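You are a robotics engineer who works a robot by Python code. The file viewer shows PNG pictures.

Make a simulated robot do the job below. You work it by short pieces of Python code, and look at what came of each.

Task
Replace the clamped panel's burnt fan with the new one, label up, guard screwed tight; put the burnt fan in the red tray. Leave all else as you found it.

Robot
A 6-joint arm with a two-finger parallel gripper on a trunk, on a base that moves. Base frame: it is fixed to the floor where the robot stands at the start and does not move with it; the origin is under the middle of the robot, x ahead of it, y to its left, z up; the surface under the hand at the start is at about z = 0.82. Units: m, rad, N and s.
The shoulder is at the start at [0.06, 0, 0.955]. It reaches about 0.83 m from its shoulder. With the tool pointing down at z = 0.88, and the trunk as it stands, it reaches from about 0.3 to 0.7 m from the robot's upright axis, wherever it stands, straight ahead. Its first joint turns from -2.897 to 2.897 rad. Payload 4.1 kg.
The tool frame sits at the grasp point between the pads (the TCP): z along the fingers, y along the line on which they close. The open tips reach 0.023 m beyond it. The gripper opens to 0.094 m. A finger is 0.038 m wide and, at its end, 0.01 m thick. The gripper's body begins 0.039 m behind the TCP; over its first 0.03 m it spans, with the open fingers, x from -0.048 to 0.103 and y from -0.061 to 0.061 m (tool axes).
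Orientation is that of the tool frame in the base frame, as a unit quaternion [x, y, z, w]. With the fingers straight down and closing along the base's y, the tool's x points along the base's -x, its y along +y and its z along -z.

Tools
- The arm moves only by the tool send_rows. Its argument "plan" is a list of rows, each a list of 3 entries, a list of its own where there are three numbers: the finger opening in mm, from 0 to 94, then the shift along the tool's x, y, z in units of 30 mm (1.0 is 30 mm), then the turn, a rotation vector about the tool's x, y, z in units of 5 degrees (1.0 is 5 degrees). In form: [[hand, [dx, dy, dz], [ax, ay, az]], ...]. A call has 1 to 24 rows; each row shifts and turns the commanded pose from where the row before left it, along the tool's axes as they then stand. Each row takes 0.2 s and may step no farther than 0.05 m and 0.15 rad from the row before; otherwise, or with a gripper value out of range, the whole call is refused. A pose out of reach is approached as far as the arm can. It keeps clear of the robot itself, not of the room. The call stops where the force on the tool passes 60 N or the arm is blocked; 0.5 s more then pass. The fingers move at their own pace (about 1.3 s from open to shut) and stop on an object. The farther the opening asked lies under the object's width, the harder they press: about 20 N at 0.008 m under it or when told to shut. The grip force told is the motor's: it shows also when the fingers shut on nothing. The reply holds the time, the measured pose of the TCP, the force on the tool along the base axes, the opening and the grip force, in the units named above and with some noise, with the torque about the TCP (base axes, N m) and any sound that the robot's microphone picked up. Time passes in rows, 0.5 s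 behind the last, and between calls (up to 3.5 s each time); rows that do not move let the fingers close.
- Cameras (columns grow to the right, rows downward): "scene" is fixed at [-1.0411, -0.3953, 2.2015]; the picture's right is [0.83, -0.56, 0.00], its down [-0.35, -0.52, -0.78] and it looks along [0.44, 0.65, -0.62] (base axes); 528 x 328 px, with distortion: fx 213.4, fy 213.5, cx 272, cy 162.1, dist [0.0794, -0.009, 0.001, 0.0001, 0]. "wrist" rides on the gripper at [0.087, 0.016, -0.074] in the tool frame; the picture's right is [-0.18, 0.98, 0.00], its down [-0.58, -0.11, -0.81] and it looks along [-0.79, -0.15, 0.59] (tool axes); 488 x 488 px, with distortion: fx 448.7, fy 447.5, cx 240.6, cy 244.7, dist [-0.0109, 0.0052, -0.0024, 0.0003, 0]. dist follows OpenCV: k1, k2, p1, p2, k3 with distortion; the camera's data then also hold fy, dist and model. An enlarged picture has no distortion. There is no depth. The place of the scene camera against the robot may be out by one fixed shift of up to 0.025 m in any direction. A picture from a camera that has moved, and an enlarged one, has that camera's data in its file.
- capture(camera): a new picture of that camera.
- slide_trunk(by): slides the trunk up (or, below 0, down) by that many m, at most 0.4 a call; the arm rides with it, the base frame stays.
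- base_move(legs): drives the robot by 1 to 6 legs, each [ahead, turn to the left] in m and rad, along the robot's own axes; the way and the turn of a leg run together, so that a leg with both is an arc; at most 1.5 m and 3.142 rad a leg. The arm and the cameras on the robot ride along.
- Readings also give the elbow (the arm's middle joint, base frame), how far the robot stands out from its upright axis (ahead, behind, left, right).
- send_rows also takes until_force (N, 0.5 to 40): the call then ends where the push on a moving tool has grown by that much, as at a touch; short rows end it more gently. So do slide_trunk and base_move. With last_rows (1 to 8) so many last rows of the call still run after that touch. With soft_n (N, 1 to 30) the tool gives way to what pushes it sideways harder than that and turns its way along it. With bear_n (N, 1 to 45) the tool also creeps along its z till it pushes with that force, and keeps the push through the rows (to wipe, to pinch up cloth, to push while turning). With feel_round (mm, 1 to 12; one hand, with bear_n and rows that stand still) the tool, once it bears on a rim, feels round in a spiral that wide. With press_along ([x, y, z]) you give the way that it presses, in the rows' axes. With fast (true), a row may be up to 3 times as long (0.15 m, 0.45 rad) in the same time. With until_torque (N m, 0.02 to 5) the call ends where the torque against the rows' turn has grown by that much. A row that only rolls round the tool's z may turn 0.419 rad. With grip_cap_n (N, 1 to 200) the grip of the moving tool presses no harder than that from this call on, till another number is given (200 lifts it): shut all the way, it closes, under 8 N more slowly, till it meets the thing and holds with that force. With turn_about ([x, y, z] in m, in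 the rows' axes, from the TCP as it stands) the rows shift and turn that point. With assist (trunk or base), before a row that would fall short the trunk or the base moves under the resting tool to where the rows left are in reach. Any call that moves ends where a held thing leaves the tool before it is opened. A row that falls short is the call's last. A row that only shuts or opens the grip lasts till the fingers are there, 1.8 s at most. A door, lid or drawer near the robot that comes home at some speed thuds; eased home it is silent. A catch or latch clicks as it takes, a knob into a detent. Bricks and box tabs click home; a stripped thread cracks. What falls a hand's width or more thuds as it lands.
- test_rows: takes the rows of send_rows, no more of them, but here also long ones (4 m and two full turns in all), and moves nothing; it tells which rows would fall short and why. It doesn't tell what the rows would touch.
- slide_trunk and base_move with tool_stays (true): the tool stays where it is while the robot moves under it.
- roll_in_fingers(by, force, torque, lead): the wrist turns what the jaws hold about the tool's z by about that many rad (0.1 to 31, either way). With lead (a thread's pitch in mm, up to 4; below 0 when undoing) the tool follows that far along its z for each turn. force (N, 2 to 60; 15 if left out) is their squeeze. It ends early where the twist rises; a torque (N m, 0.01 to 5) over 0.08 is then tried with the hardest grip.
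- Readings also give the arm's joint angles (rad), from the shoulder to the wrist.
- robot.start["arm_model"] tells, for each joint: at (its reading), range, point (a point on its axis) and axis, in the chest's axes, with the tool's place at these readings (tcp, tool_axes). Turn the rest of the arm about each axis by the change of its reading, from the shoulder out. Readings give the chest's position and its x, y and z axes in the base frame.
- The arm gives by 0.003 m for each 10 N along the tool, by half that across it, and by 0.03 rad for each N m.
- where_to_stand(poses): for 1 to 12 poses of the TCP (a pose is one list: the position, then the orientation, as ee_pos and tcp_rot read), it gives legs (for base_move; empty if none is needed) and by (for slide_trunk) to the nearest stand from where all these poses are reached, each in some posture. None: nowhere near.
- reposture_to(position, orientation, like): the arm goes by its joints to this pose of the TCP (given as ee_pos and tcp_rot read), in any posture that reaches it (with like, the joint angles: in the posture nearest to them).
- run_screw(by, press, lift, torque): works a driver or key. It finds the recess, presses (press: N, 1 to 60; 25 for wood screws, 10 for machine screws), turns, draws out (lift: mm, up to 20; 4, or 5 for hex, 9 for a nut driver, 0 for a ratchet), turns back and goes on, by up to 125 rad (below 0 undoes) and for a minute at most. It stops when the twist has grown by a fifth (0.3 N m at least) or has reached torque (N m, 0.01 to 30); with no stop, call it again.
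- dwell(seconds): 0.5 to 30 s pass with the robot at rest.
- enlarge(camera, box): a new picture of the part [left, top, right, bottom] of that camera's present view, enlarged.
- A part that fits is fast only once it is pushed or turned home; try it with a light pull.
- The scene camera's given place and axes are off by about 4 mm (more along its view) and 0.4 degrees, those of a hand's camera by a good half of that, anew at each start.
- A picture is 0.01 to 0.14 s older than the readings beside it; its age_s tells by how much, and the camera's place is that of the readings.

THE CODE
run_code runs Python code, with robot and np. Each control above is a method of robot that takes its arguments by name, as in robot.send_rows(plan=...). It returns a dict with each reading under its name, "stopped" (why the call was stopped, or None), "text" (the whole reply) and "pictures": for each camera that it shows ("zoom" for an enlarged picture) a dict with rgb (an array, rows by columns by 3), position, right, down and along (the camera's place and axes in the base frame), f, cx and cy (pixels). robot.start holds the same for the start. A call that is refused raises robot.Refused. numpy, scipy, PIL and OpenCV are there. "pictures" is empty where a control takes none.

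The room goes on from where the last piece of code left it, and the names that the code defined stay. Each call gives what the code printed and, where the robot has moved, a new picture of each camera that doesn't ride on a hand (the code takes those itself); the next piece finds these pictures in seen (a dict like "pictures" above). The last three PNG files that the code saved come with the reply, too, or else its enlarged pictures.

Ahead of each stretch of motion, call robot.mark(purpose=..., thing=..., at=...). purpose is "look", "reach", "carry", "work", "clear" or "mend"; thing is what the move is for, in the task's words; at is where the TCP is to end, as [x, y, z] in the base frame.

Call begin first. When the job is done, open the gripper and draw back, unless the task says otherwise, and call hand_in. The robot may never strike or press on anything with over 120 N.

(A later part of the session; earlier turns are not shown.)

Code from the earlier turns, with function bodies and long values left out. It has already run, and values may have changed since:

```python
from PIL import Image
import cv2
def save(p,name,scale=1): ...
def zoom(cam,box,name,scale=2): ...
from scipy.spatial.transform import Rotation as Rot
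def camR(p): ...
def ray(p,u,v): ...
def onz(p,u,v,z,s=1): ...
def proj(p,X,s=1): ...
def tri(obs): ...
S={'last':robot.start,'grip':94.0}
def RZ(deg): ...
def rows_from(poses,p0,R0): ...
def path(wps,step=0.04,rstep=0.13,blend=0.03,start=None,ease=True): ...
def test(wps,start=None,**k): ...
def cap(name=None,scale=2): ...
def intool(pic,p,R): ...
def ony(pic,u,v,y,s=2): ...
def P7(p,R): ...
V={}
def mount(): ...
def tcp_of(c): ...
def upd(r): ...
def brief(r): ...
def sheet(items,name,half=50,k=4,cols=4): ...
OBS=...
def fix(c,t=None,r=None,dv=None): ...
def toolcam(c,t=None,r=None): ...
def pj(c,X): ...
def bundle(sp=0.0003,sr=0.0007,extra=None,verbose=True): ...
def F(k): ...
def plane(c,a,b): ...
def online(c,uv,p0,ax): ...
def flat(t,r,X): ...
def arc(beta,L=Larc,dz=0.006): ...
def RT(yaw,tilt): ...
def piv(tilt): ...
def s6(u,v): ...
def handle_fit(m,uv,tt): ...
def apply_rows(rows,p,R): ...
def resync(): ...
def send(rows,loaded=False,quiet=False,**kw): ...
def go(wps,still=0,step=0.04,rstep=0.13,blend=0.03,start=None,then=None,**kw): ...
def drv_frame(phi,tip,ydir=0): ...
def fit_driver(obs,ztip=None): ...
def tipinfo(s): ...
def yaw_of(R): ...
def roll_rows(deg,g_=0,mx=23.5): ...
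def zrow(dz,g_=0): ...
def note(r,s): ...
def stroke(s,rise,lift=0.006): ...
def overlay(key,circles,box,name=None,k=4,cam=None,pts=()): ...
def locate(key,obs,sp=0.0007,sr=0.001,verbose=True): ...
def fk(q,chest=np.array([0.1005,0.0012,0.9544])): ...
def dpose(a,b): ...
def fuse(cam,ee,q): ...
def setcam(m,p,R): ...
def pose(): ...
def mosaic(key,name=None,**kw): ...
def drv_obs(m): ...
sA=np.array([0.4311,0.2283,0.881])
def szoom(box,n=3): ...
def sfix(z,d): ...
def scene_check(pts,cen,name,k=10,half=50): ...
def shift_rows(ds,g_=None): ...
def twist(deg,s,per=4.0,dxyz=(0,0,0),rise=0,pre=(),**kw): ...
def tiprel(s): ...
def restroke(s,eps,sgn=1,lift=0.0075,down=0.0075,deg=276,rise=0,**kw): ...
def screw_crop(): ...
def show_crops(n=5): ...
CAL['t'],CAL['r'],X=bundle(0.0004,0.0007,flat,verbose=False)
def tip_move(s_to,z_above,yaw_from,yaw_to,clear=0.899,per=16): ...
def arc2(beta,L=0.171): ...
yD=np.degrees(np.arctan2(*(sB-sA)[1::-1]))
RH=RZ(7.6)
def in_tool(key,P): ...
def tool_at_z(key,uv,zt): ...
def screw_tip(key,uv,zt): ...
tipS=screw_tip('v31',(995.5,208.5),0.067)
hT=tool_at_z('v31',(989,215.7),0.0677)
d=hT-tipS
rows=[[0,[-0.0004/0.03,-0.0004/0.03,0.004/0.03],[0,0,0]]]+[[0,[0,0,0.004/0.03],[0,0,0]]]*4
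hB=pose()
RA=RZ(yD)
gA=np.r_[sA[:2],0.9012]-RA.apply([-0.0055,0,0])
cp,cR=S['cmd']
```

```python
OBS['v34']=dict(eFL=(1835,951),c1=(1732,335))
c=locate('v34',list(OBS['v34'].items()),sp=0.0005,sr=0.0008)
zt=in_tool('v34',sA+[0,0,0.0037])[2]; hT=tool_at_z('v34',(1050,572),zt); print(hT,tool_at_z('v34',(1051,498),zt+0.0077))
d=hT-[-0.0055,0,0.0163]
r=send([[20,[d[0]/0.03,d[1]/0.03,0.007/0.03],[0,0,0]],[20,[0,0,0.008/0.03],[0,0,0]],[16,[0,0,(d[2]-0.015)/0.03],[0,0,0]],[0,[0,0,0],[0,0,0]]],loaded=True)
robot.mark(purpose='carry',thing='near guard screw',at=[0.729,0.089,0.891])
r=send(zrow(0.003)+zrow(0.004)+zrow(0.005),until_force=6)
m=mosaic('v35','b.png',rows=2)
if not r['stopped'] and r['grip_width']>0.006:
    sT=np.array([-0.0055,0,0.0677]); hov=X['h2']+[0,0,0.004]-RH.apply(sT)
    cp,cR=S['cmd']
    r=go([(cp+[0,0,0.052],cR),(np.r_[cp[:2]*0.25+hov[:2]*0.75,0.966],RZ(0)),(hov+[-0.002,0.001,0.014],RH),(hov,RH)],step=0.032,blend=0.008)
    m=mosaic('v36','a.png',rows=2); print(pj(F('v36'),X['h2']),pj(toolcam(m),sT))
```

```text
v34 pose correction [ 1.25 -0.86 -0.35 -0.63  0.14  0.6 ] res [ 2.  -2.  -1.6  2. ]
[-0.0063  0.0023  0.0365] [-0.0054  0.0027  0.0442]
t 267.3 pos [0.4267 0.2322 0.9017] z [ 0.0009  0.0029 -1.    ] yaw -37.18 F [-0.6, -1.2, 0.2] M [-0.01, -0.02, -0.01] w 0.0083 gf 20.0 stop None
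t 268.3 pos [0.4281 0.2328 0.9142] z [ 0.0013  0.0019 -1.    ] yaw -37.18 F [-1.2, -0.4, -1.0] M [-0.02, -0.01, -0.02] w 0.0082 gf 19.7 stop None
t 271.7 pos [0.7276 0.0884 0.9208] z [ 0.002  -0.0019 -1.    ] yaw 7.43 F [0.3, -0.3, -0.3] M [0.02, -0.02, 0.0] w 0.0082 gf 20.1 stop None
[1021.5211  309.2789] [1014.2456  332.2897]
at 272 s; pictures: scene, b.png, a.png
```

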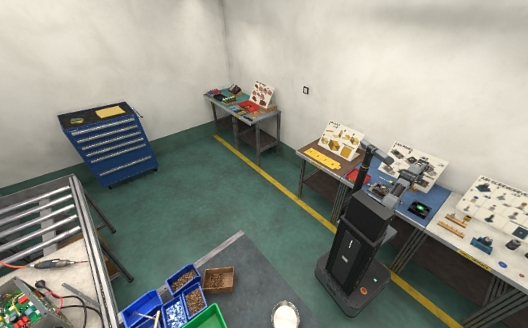

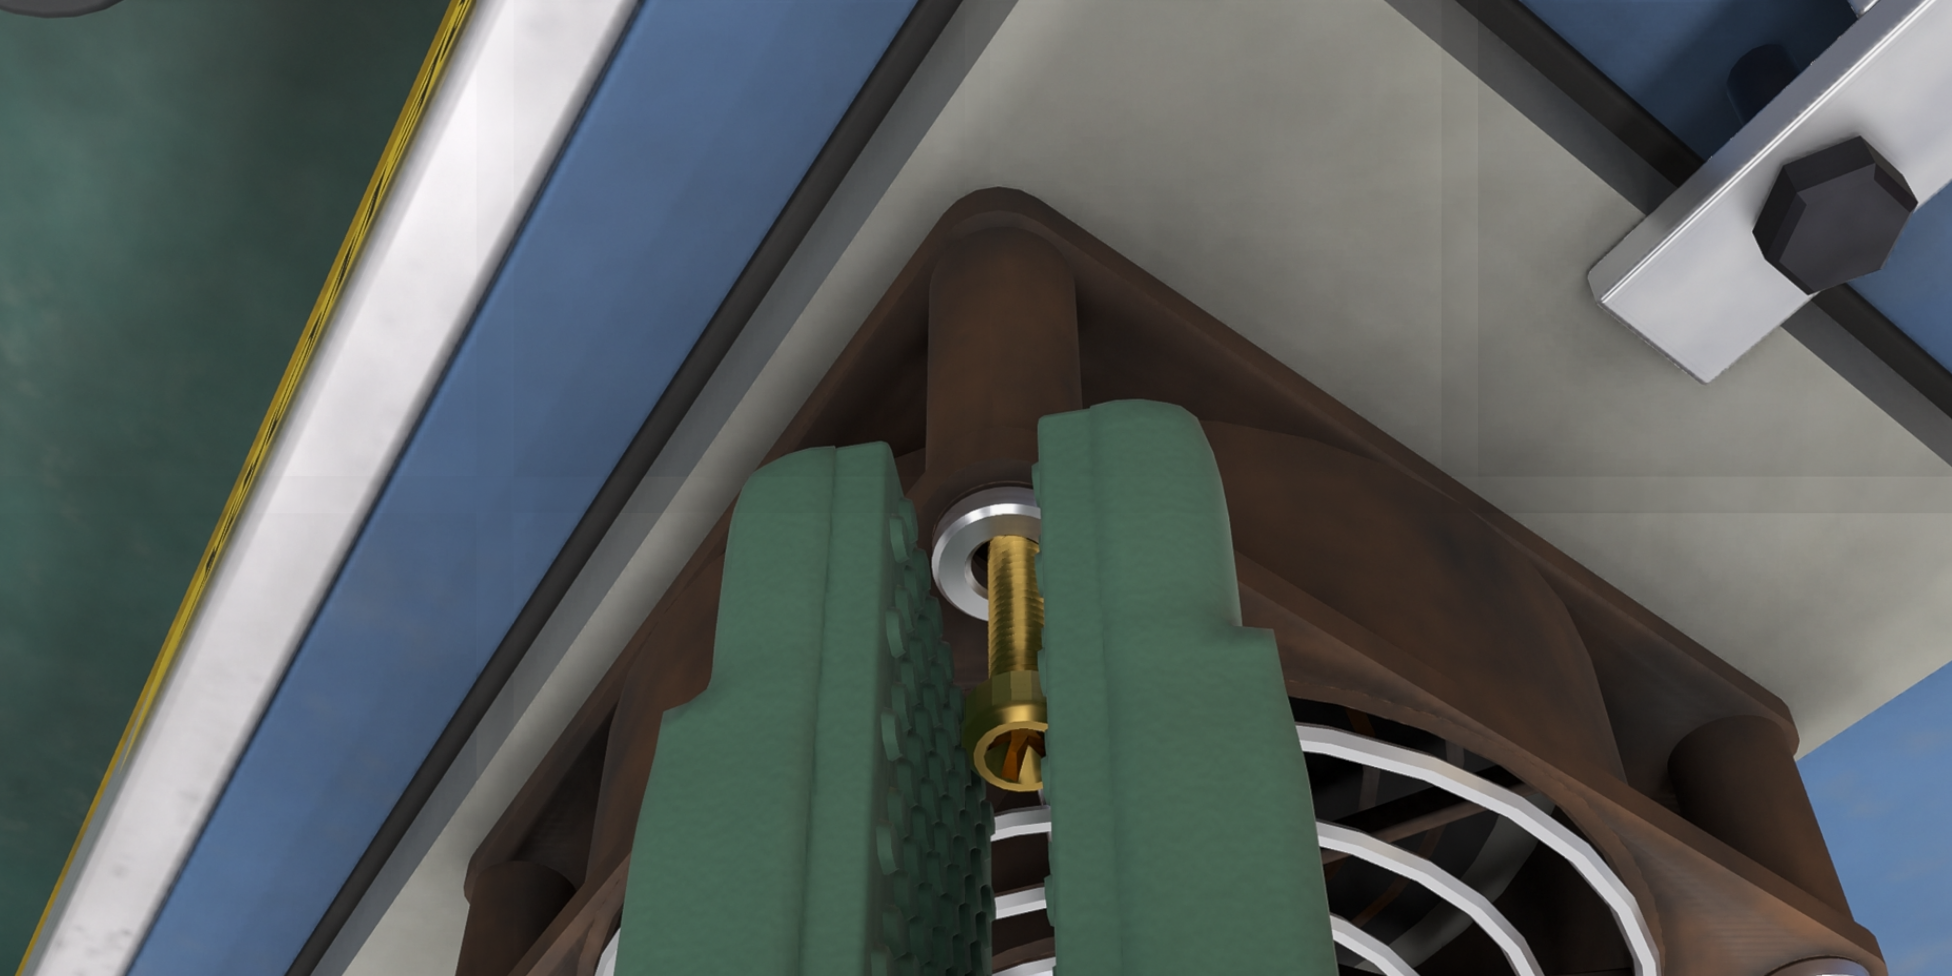

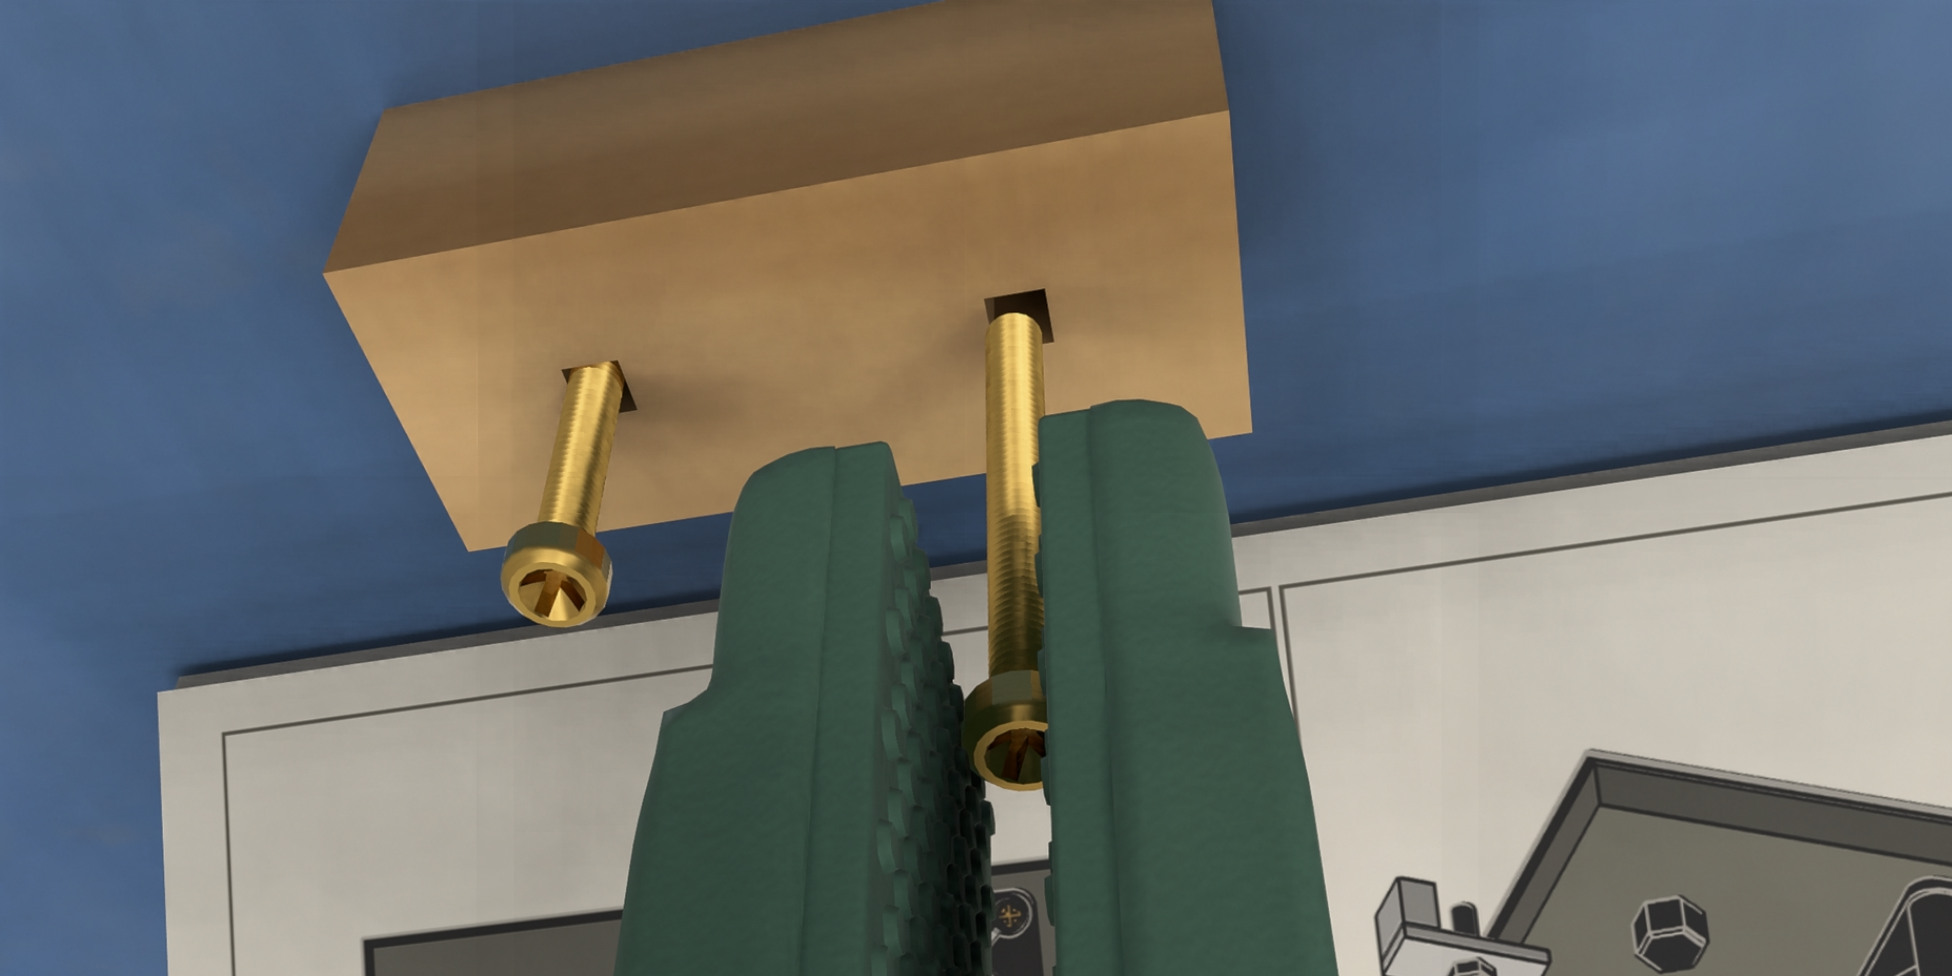

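```python
OBS['v36']=dict(h2=(1019,320.3),h1=(599,389.5),b1=(323,273),b4=(469,551),b3=(1252,432),b2=(1228,110))
c=locate('v36',list(OBS['v36'].items()),sp=0.0005,sr=0.0008)
hT=tool_at_z('v36',OBS['v36']['h2'],in_tool('v36',X['h2'])[2]); tipS=screw_tip('v36',(1014,311.5),0.0682)
print(hT,tipS,tool_at_z('v36',(1021,757),0.0168)); d=hT-tipS; print(d)
rows=[[0,[d[0]/0.03,d[1]/0.03,0.0015/0.03],[0,0,0]]]+[[0,[0,0,0.0015/0.03],[0,0,0]]]*3+[[0,[0,0,0.0045/0.03],[0,0,0]]]*5
r=send(rows,loaded=True,until_force=3)
m=mosaic('v37','a.png',rows=2)
```

```text
v36 pose correction [-0.48  0.27 -0.65 -0.34  0.27  0.04] res [ 0.  -1.7  0.   0.3  0.7  1.6 -1.3 -0.5 -1.3 -0.8  1.5  0.6]
[-0.0071  0.0002  0.0718] [-0.0062 -0.0001  0.0682] [-0.0059 -0.0002  0.0168]
[-0.0008  0.0004  0.0036]
t 273.9 pos [0.7295 0.0882 0.8927] z [ 0.0021 -0.0013 -1.    ] yaw 7.39 F [-0.3, -0.4, 2.6] M [-0.02, 0.03, 0.02] w 0.0082 gf 19.6 stop None
at 274 s; pictures: scene, a.png
```

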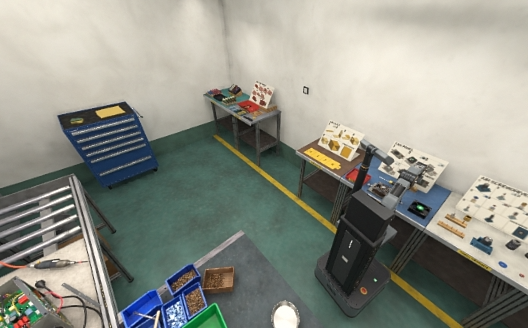

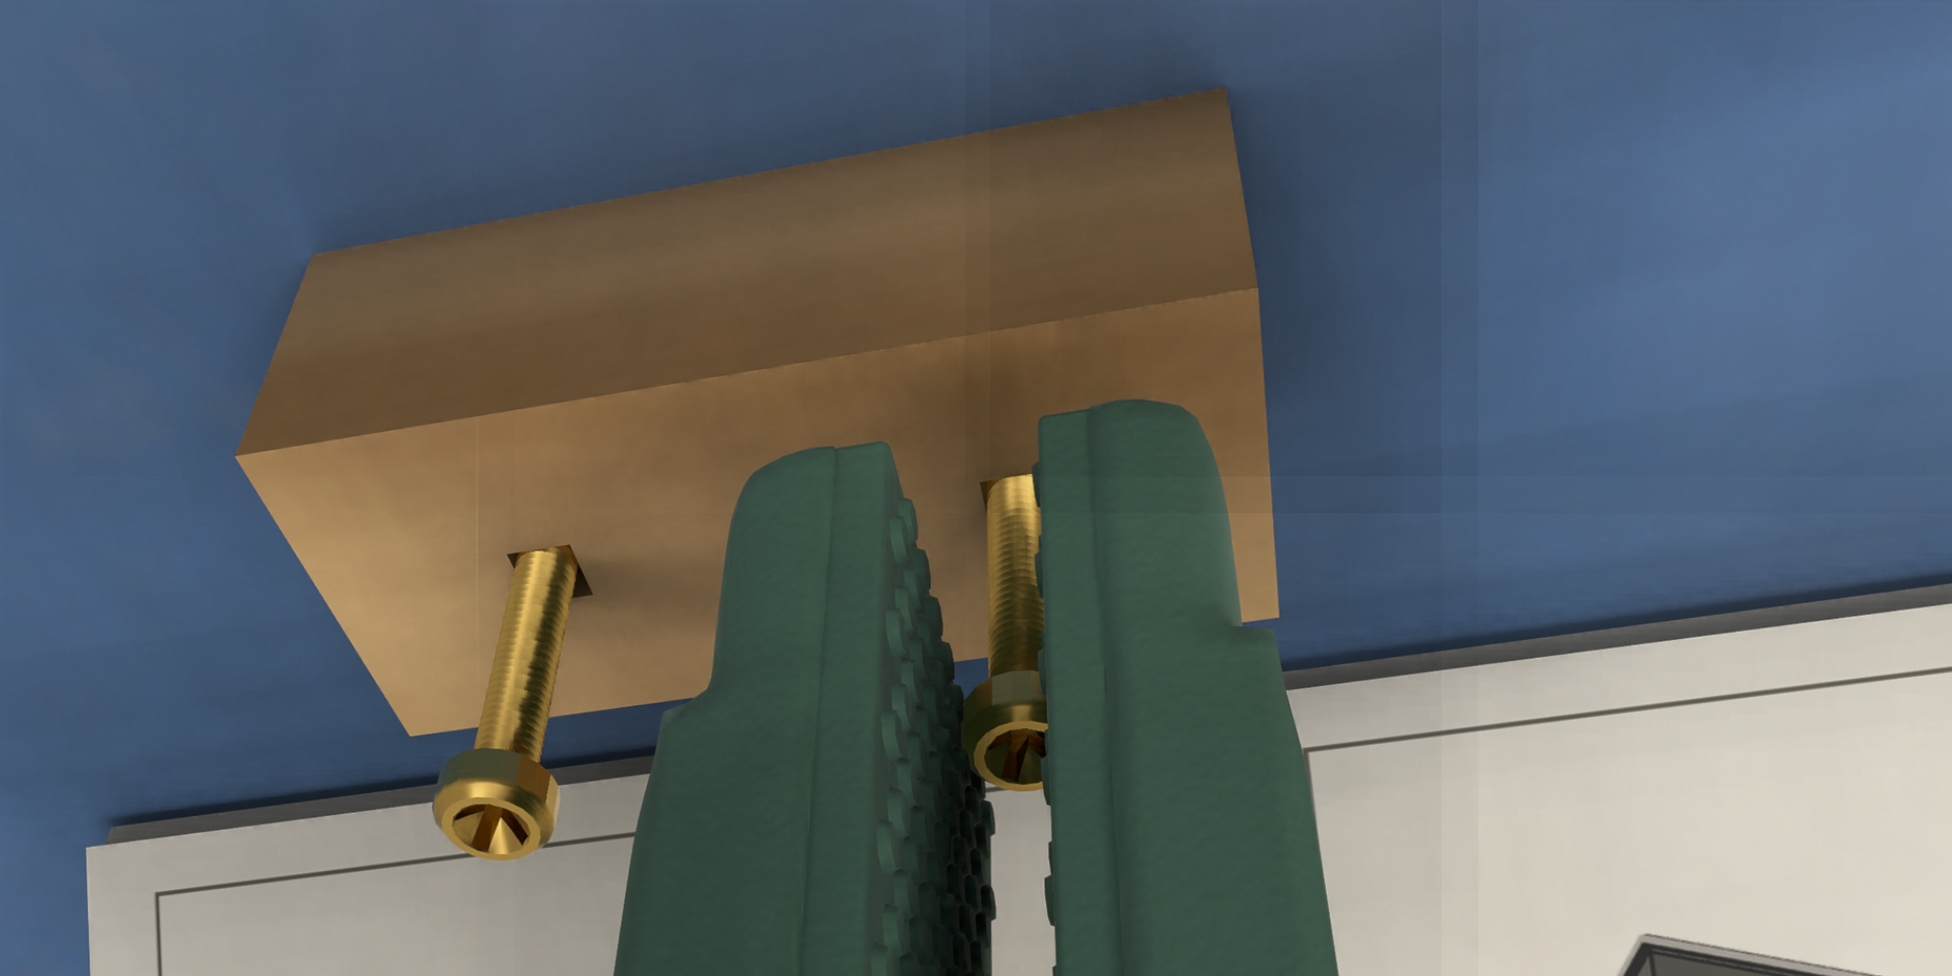

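```python
hA=pose()
r=send([[20,[0,0,0],[0,0,0]]],quiet=True)
gK=np.array([0.490,0.1832,0.9045])
robot.mark(purpose='reach',thing='guard',at=[float(x) for x in gK])
cp,cR=S['cmd']
r=go([(cp+[0,0,0.025],cR,22),(np.r_[cp[:2]*0.75+gK[:2]*0.25,0.94],RH,32),(gK+[0.01,-0.004,0.038],RH,42),(gK+[0,0,0.02],RH,42)],step=0.035,blend=0.012)
m=mosaic('v38','a.png'); print(pj(F('v38'),X['knob']))
```

```text
t 277.4 pos [0.4891 0.1828 0.9234] z [-0.003   0.0073 -1.    ] yaw 7.44 F [0.8, 0.8, -0.1] M [-0.01, 0.0, 0.0] w 0.0429 gf 0.0 stop None
[1011.4923  549.3635]
at 277 s; pictures: scene, a.png
```

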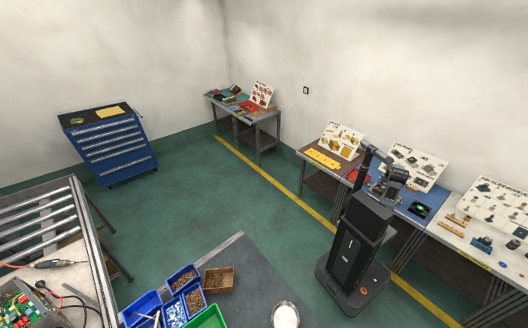

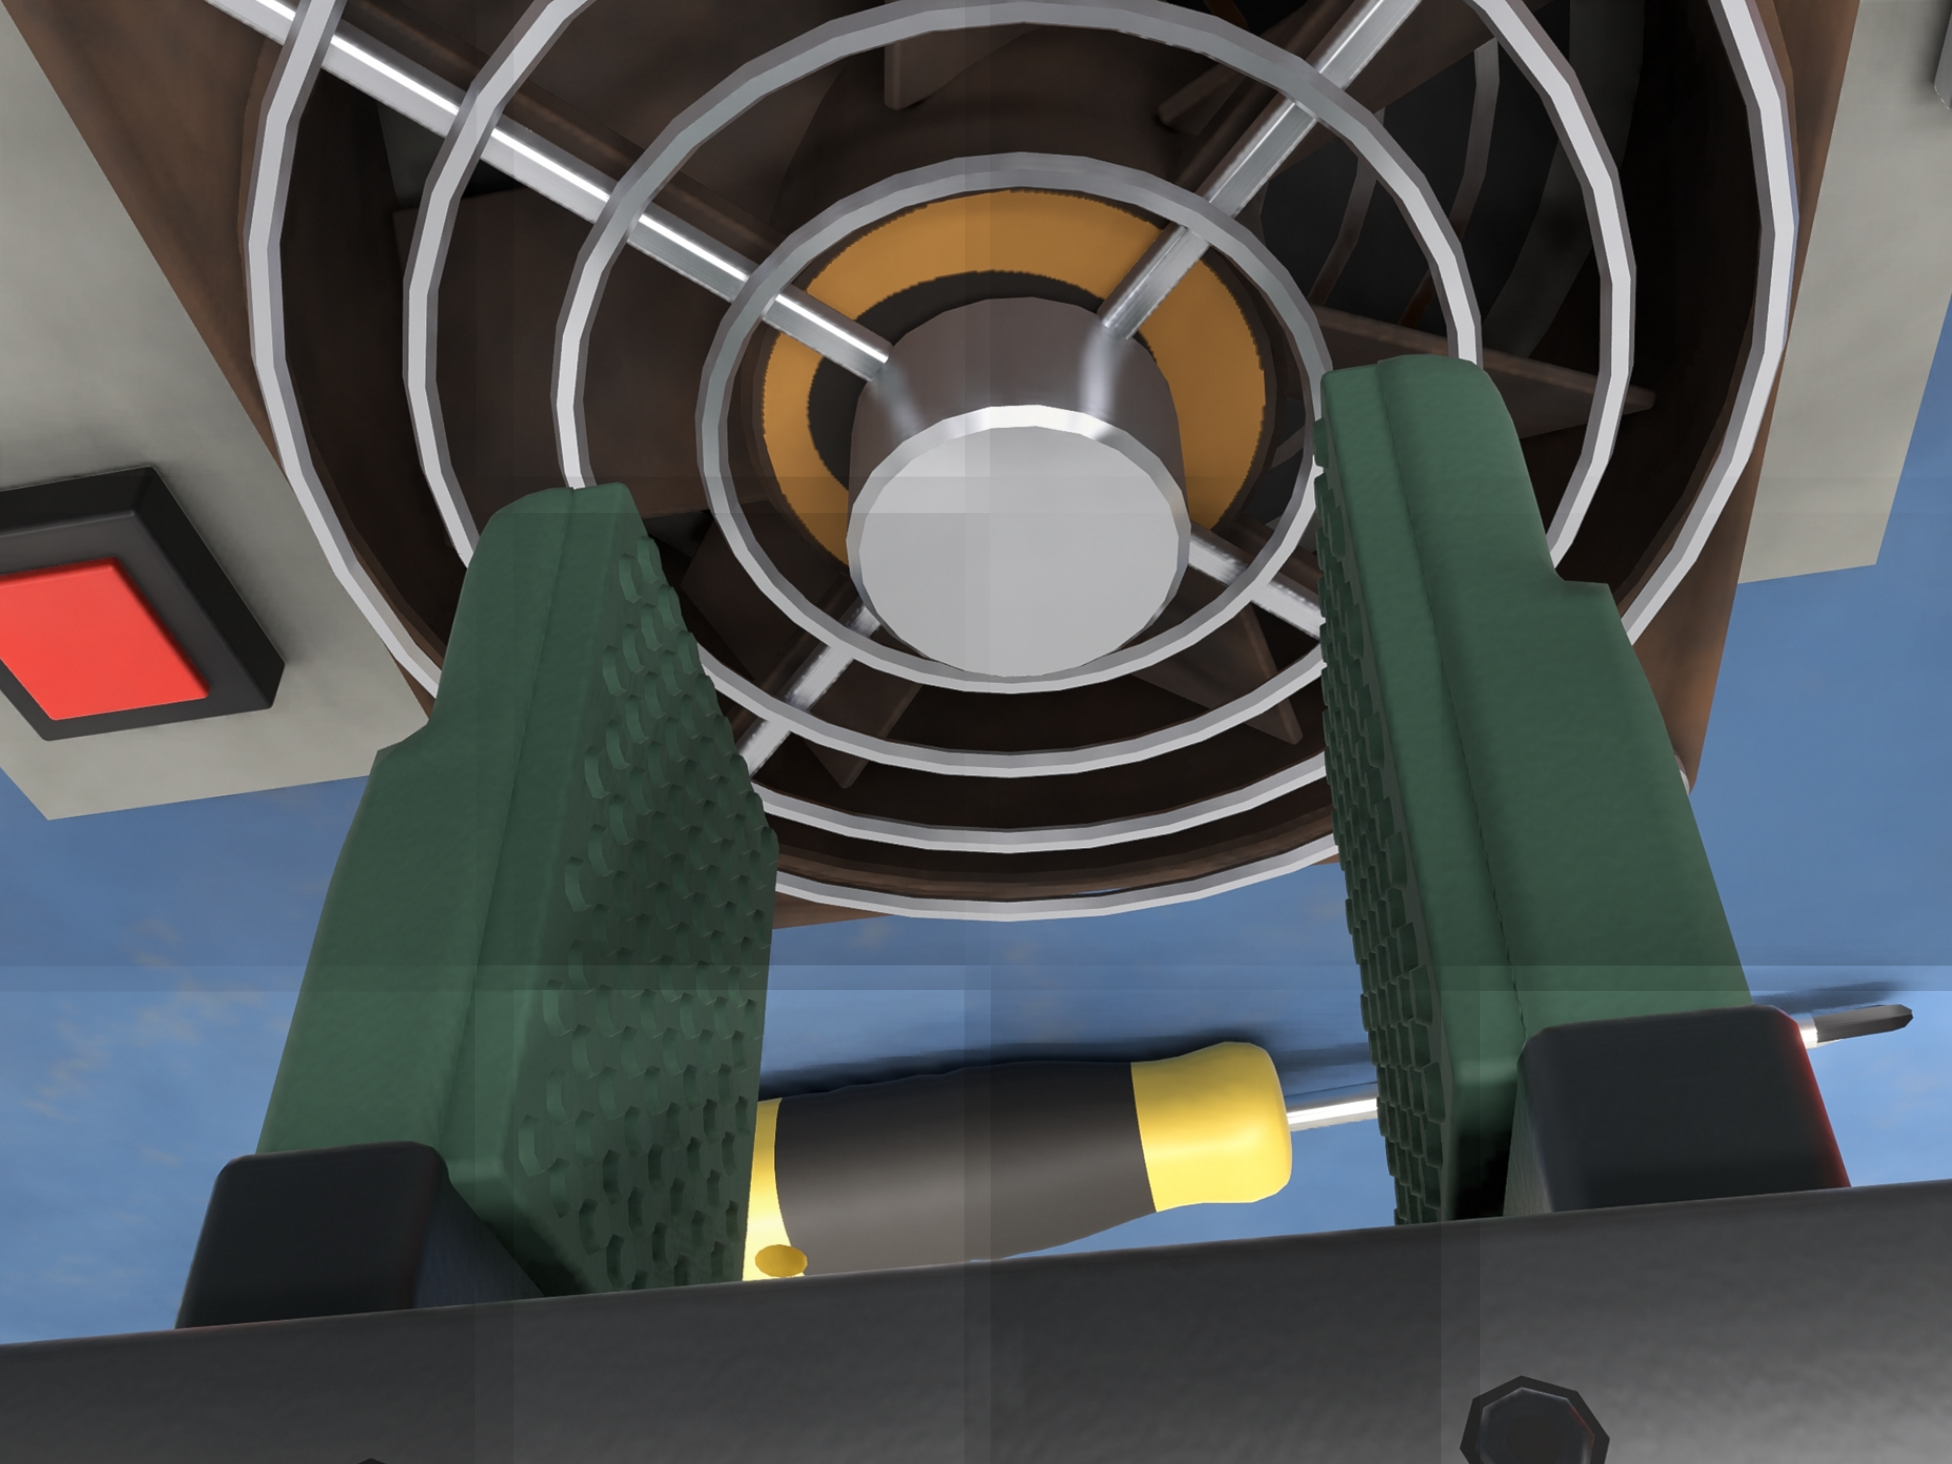

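```python
r=send([[40,[-0.0008/0.03,0.0006/0.03,0.008/0.03],[0,0,0]],[36,[0,0,0.008/0.03],[0,0,0]],[34,[0,0,0.003/0.03],[0,0,0]],[0,[0,0,0],[0,0,0]]])
pK=pose(); park=np.array([0.705,-0.062,pK[0][2]-0.054])
robot.mark(purpose='carry',thing='guard',at=[float(x) for x in park])
cp,cR=S['cmd']
r=go([(cp+[0,0,0.028],RH),(np.r_[park[:2]+[-0.006,0.007],0.925],RH),(park+[0,0,0.04],RH),(park+[0,0,0.004],RH)],step=0.032,blend=0.014)
p,R=pose()
r=send(zrow(-0.002)+zrow(park[2]-p[2]+0.0015),loaded=True)
m=mosaic('v39','a.png',show=0.6)
z=zoom('scene',[360,160,434,206],'b.png')
```

```text
t 278.8 pos [0.4905 0.1834 0.9059] z [-0.0022  0.0056 -1.    ] yaw 7.45 F [0.6, 0.7, 0.6] M [0.04, 0.04, 0.0] w 0.0249 gf 19.7 stop None
t 282.1 pos [ 0.7057 -0.061   0.8583] z [ 0.0012  0.0019 -1.    ] yaw 7.49 F [0.1, 0.5, -1.4] M [-0.02, 0.02, -0.03] w 0.0249 gf 20.0 stop None
t 282.7 pos [ 0.7065 -0.0605  0.8518] z [ 0.0015  0.0045 -1.    ] yaw 7.55 F [1.3, -0.6, 1.1] M [0.11, 0.02, 0.01] w 0.0249 gf 19.8 stop None
at 283 s; pictures: scene, a.png, b.png
```

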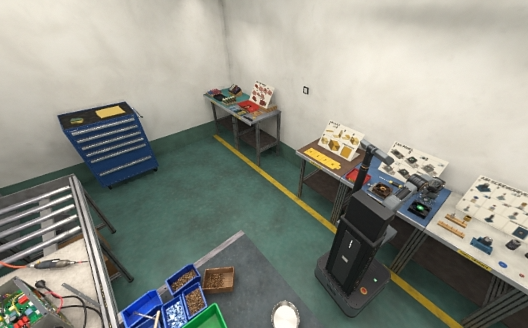

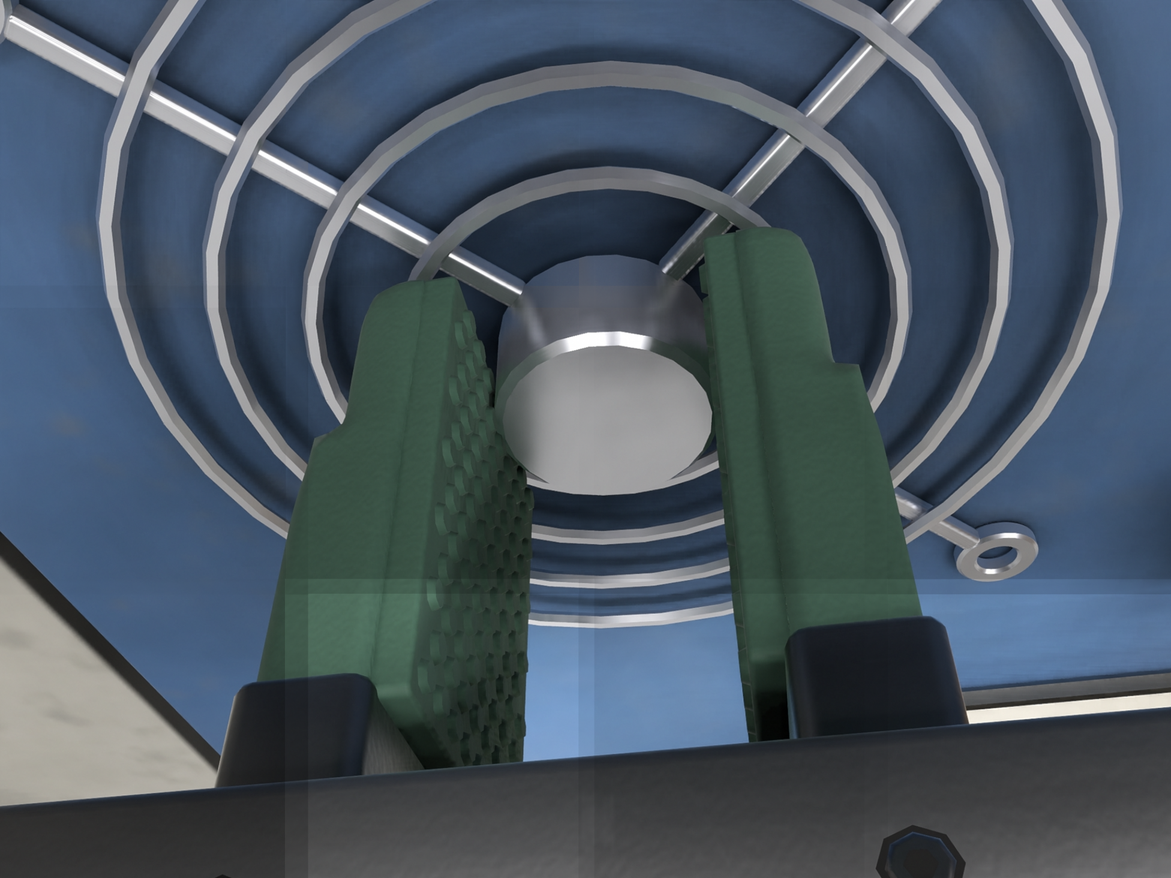

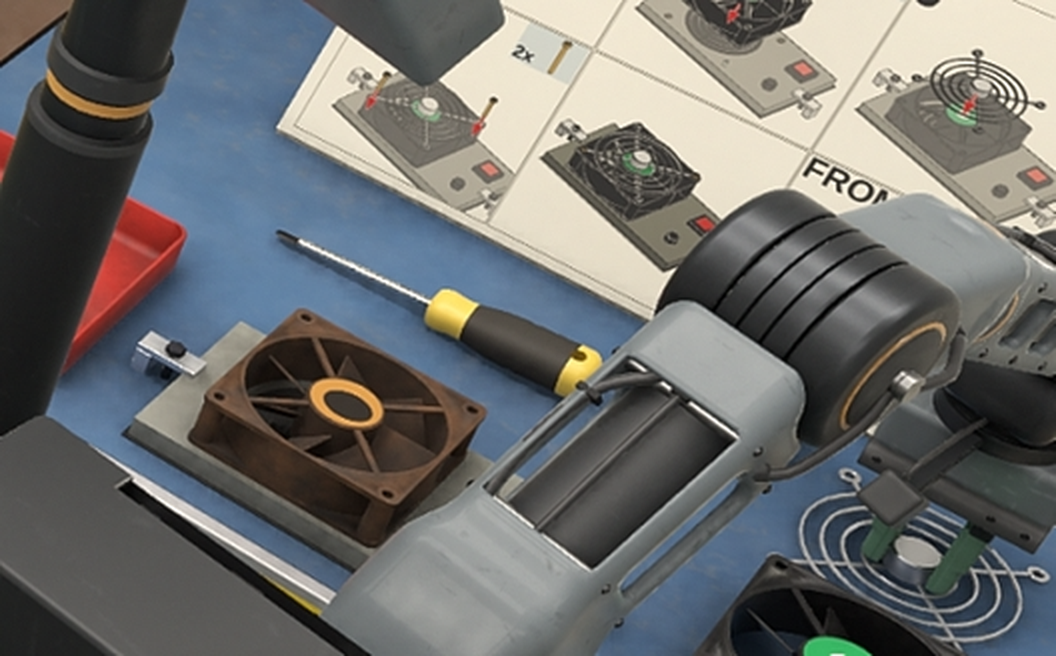

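```python
ctr=(X['eNR']+X['eFL'])/2; print(ctr)
Rf=Rot.from_euler('z',7.6,degrees=True)
def pol(P,c=ctr,Rf=Rf):
    d=Rf.inv().apply(P-np.r_[c[:2],0]); return 'r %.1f az %.1f z %.4f'%(np.hypot(*d[:2])*1e3,np.degrees(np.arctan2(d[1],d[0])),P[2])
OBS['v38']=dict(pFR=(48,820),pFL=(1876,564),r1=(209,697),r2=(52,721))
c38=locate('v38',list(OBS['v38'].items())); c1=locate('v1',[(n,OBS['v1'][n]) for n in ('eNR','eFL','sB','pFL','pFR')]); c3=locate('v3',[(n,OBS['v3'][n]) for n in ('eNR','eFL','sB','pFL')])
for nme,ob in dict(a=[(c1,1549,442),(c38,1655,402),(c3,1308,754)],b=[(c1,1362,613),(c38,1298,742),(c3,1100,641)],c=[(c1,1118,628),(c38,848,787)],inner=[(c1,1215,298),(c38,893,108)],inner2=[(c1,1333,305),(c38,1163,122)],d=[(c1,950,490),(c3,1366,222)],dlow=[(c1,940,320),(c38,395,212)]).items():
    P,e=tri([(*o,1) for o in ob]); print(nme,pol(P),np.round(e,4))
print('label',[pol(onz(c38,*uv,0.874)) for uv in [(762,400),(1267,390),(752,400),(1277,390)]])
g_=lambda im:(255*(im/255.)**0.5).astype(np.uint8)
Image.fromarray(g_(V['v38']['rgb'][:950,200:1850])).save('a.png')
Image.fromarray(cv2.resize(g_(V['v14']['rgb'][:600,1500:]),None,fx=2,fy=2,interpolation=cv2.INTER_CUBIC)).save('b.png')
zz=szoom([370,178,396,200],4); save(dict(rgb=g_(zz['rgb'])),'c.png',2)
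```

```text
[0.4902 0.1833 0.877 ]
v38 pose correction [-0.01 -0.11 -0.1   0.01  0.17  0.32] res [ 1.2 -0.6 -0.1 -0.1  0.6  0.2 -1.6  0.4]
v1 pose correction [ 0.08  0.14 -0.29  0.2   0.03 -0.03] res [-0.  -0.2  0.4 -0.  -0.4  0.4 -0.4  0.1  0.6 -0.3]
v3 pose correction [ 0.36  0.23 -0.16 -0.01 -0.1   0.15] res [-0.1 -0.1 -0.1 -0.1 -0.1  0.1  0.3 -0. ]
a r 55.4 az 74.8 z 0.8649 [0.0003 0.0004 0.0002]
b r 55.1 az 23.4 z 0.8651 [0.0002 0.0002 0.    ]
c r 54.8 az -28.0 z 0.8650 [0.0003 0.0003]
inner r 22.7 az -167.8 z 0.8646 [0.0001 0.0001]
inner2 r 21.3 az 135.1 z 0.8601 [0.0003 0.0003]
d r 53.5 az -78.3 z 0.8663 [0.0019 0.0019]
dlow r 54.1 az -103.0 z 0.8462 [0.0002 0.0002]
label ['r 19.8 az -106.9 z 0.8740', 'r 20.5 az 87.5 z 0.8740', 'r 20.6 az -106.7 z 0.8740', 'r 21.3 az 87.2 z 0.8740']
at 283 s; pictures: a.png, b.png, c.png
```

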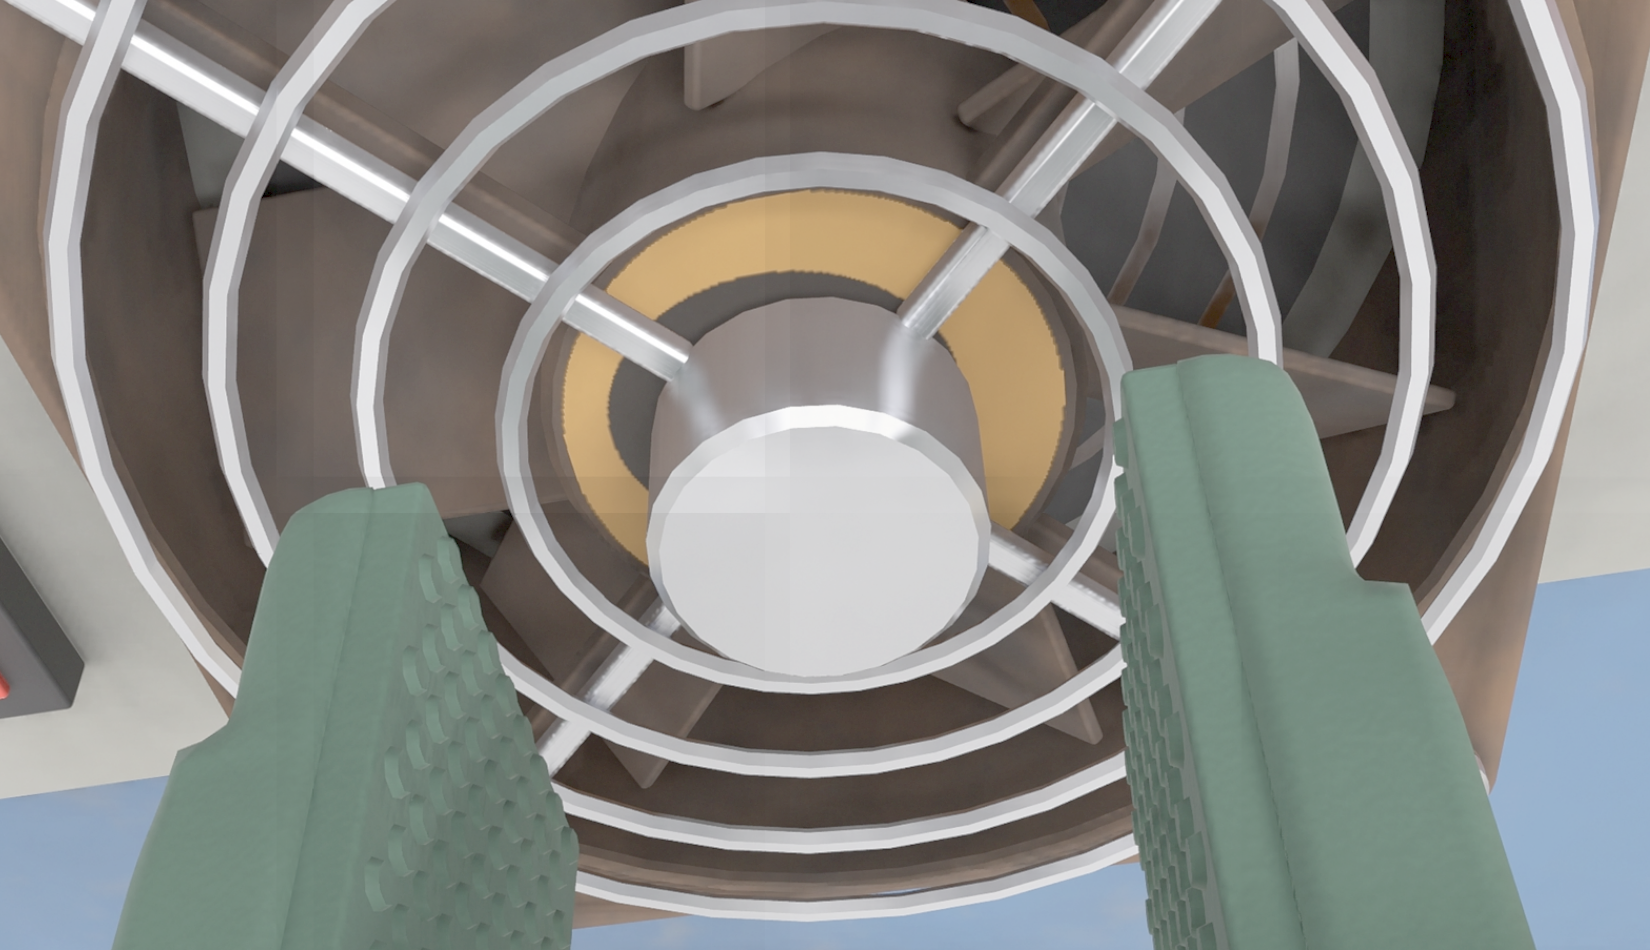

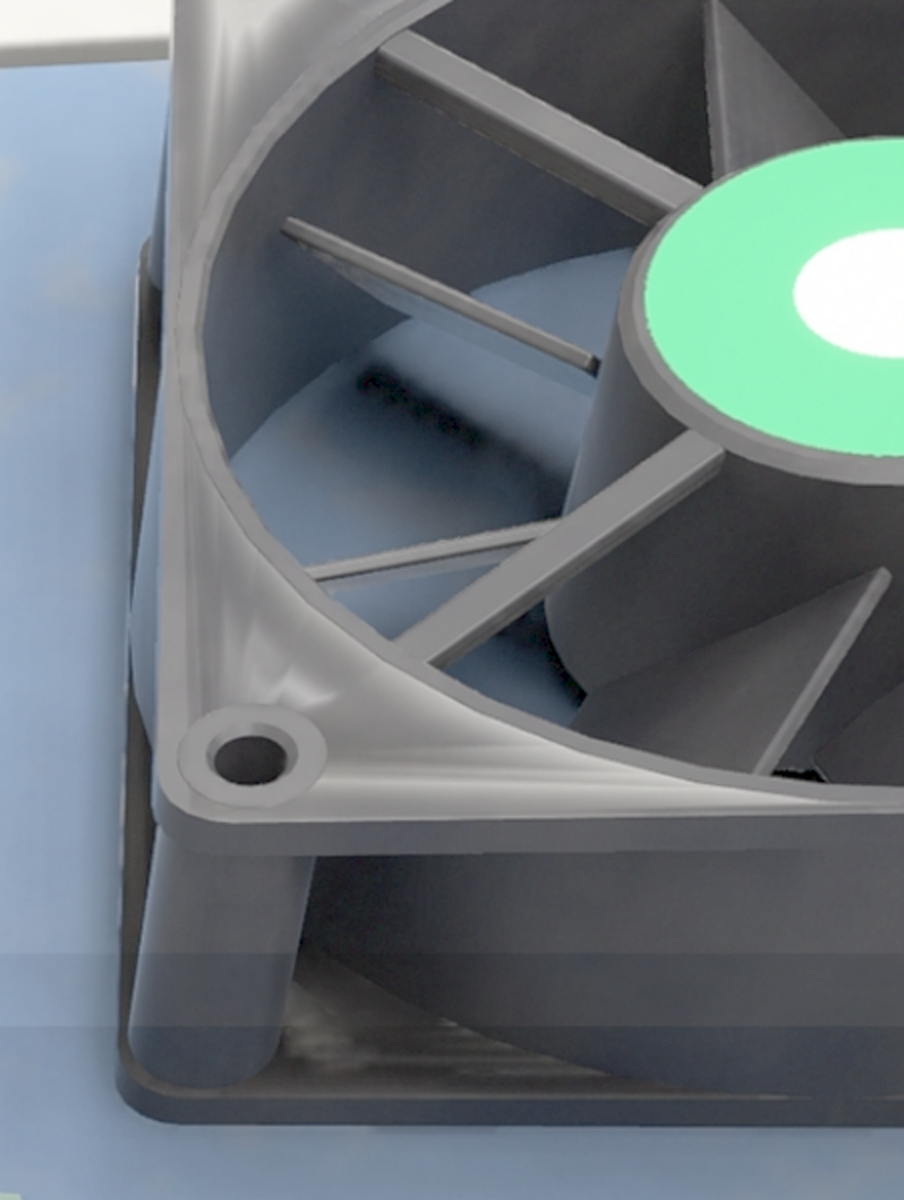

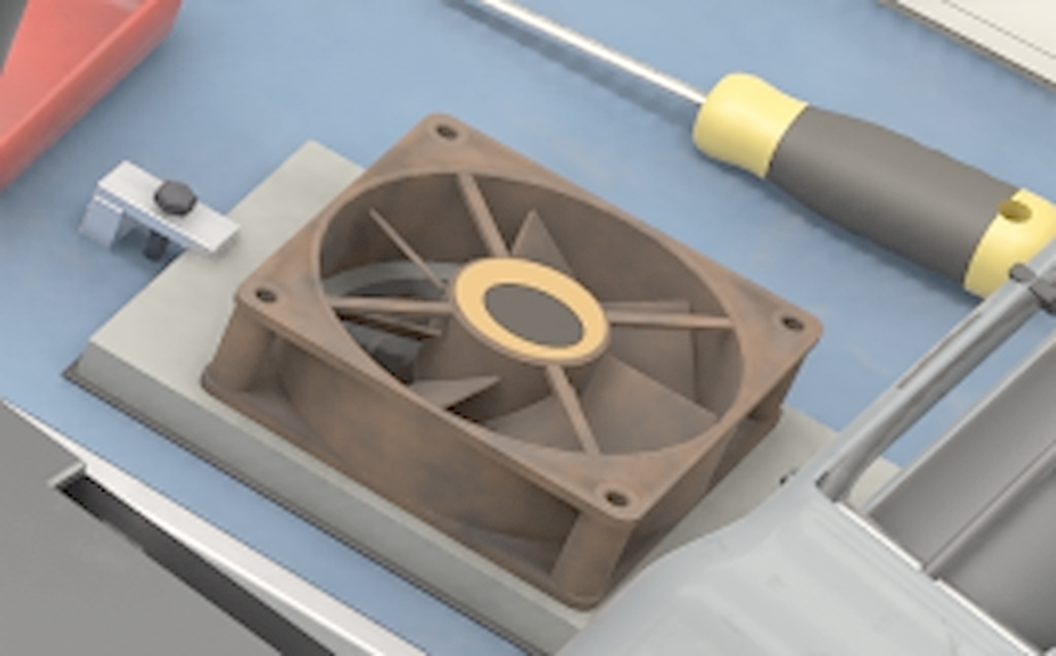

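```python
def line3(obs):
    pl=[plane(c,a,b) for c,a,b in obs];N=np.array([p[0] for p in pl]);ax=np.linalg.svd(N)[2][-1]
    return np.linalg.lstsq(np.r_[N,[ax]],np.r_[[p[1] for p in pl],ax@[0.47,0.42,0.85]],rcond=None)[0],ax
print(line3([(F('v3'),(950,1031),(1620,982)),(F('v25'),(100,302),(838,330))]))
print(line3([(F('v3'),(920,1060),(974,1260)),(F('v25'),(57,340),(280,897)),(F('v23'),(1512,647),(1950,677))]))
zr=0.852
E=[Rf.inv().apply(onz(F(k),*uv,zr)) for k,uv in [('v3',(950,1029)),('v3',(1620,980)),('v25',(400,920)),('v3',(950,1170)),('v25',(200,700)),('v3',(1635,1100))]]; print(np.array(E))
tray=Rf.apply([(E[3][0]+E[5][0])/2,(E[0][1]+E[2][1])/2,0]); print(tray)
pG=pose()
r=send([[40,[0,0,0],[0,0,0]]],quiet=True)
gF=np.r_[ctr[:2],0.8895]
robot.mark(purpose='reach',thing='burnt fan',at=[float(x) for x in gF])
cp,cR=S['cmd']
r=go([(cp+[0,0,0.03],cR,44),(np.r_[cp[:2]*0.85+gF[:2]*0.15,0.925],RH,54),(gF+[0.008,-0.009,0.042],RH,62),(gF+[0,0,0.022],RH,62)],step=0.035,blend=0.012)
m=mosaic('v40','a.png'); print(pj(F('v40'),np.r_[ctr[:2],0.874]))
```

```text
(array([0.4876, 0.3275, 0.8566]), array([ 0.9825,  0.1855, -0.0186]))
(array([0.5541, 0.4332, 0.855 ]), array([-0.1549,  0.9879, -0.0072]))
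[[0.6004 0.2678 0.852 ]
 [0.4495 0.2637 0.852 ]
 [0.5797 0.4342 0.852 ]
 [0.6076 0.3314 0.852 ]
 [0.6089 0.3612 0.852 ]
 [0.4367 0.3144 0.852 ]]
[0.4711 0.417  0.    ]
t 286.5 pos [0.4907 0.183  0.9135] z [-0.0008 -0.0021 -1.    ] yaw 7.76 F [-0.8, 0.1, 0.9] M [0.03, -0.01, 0.01] w 0.0621 gf 0.1 stop None
[1011.4612  482.0984]
at 287 s; pictures: scene, a.png
```

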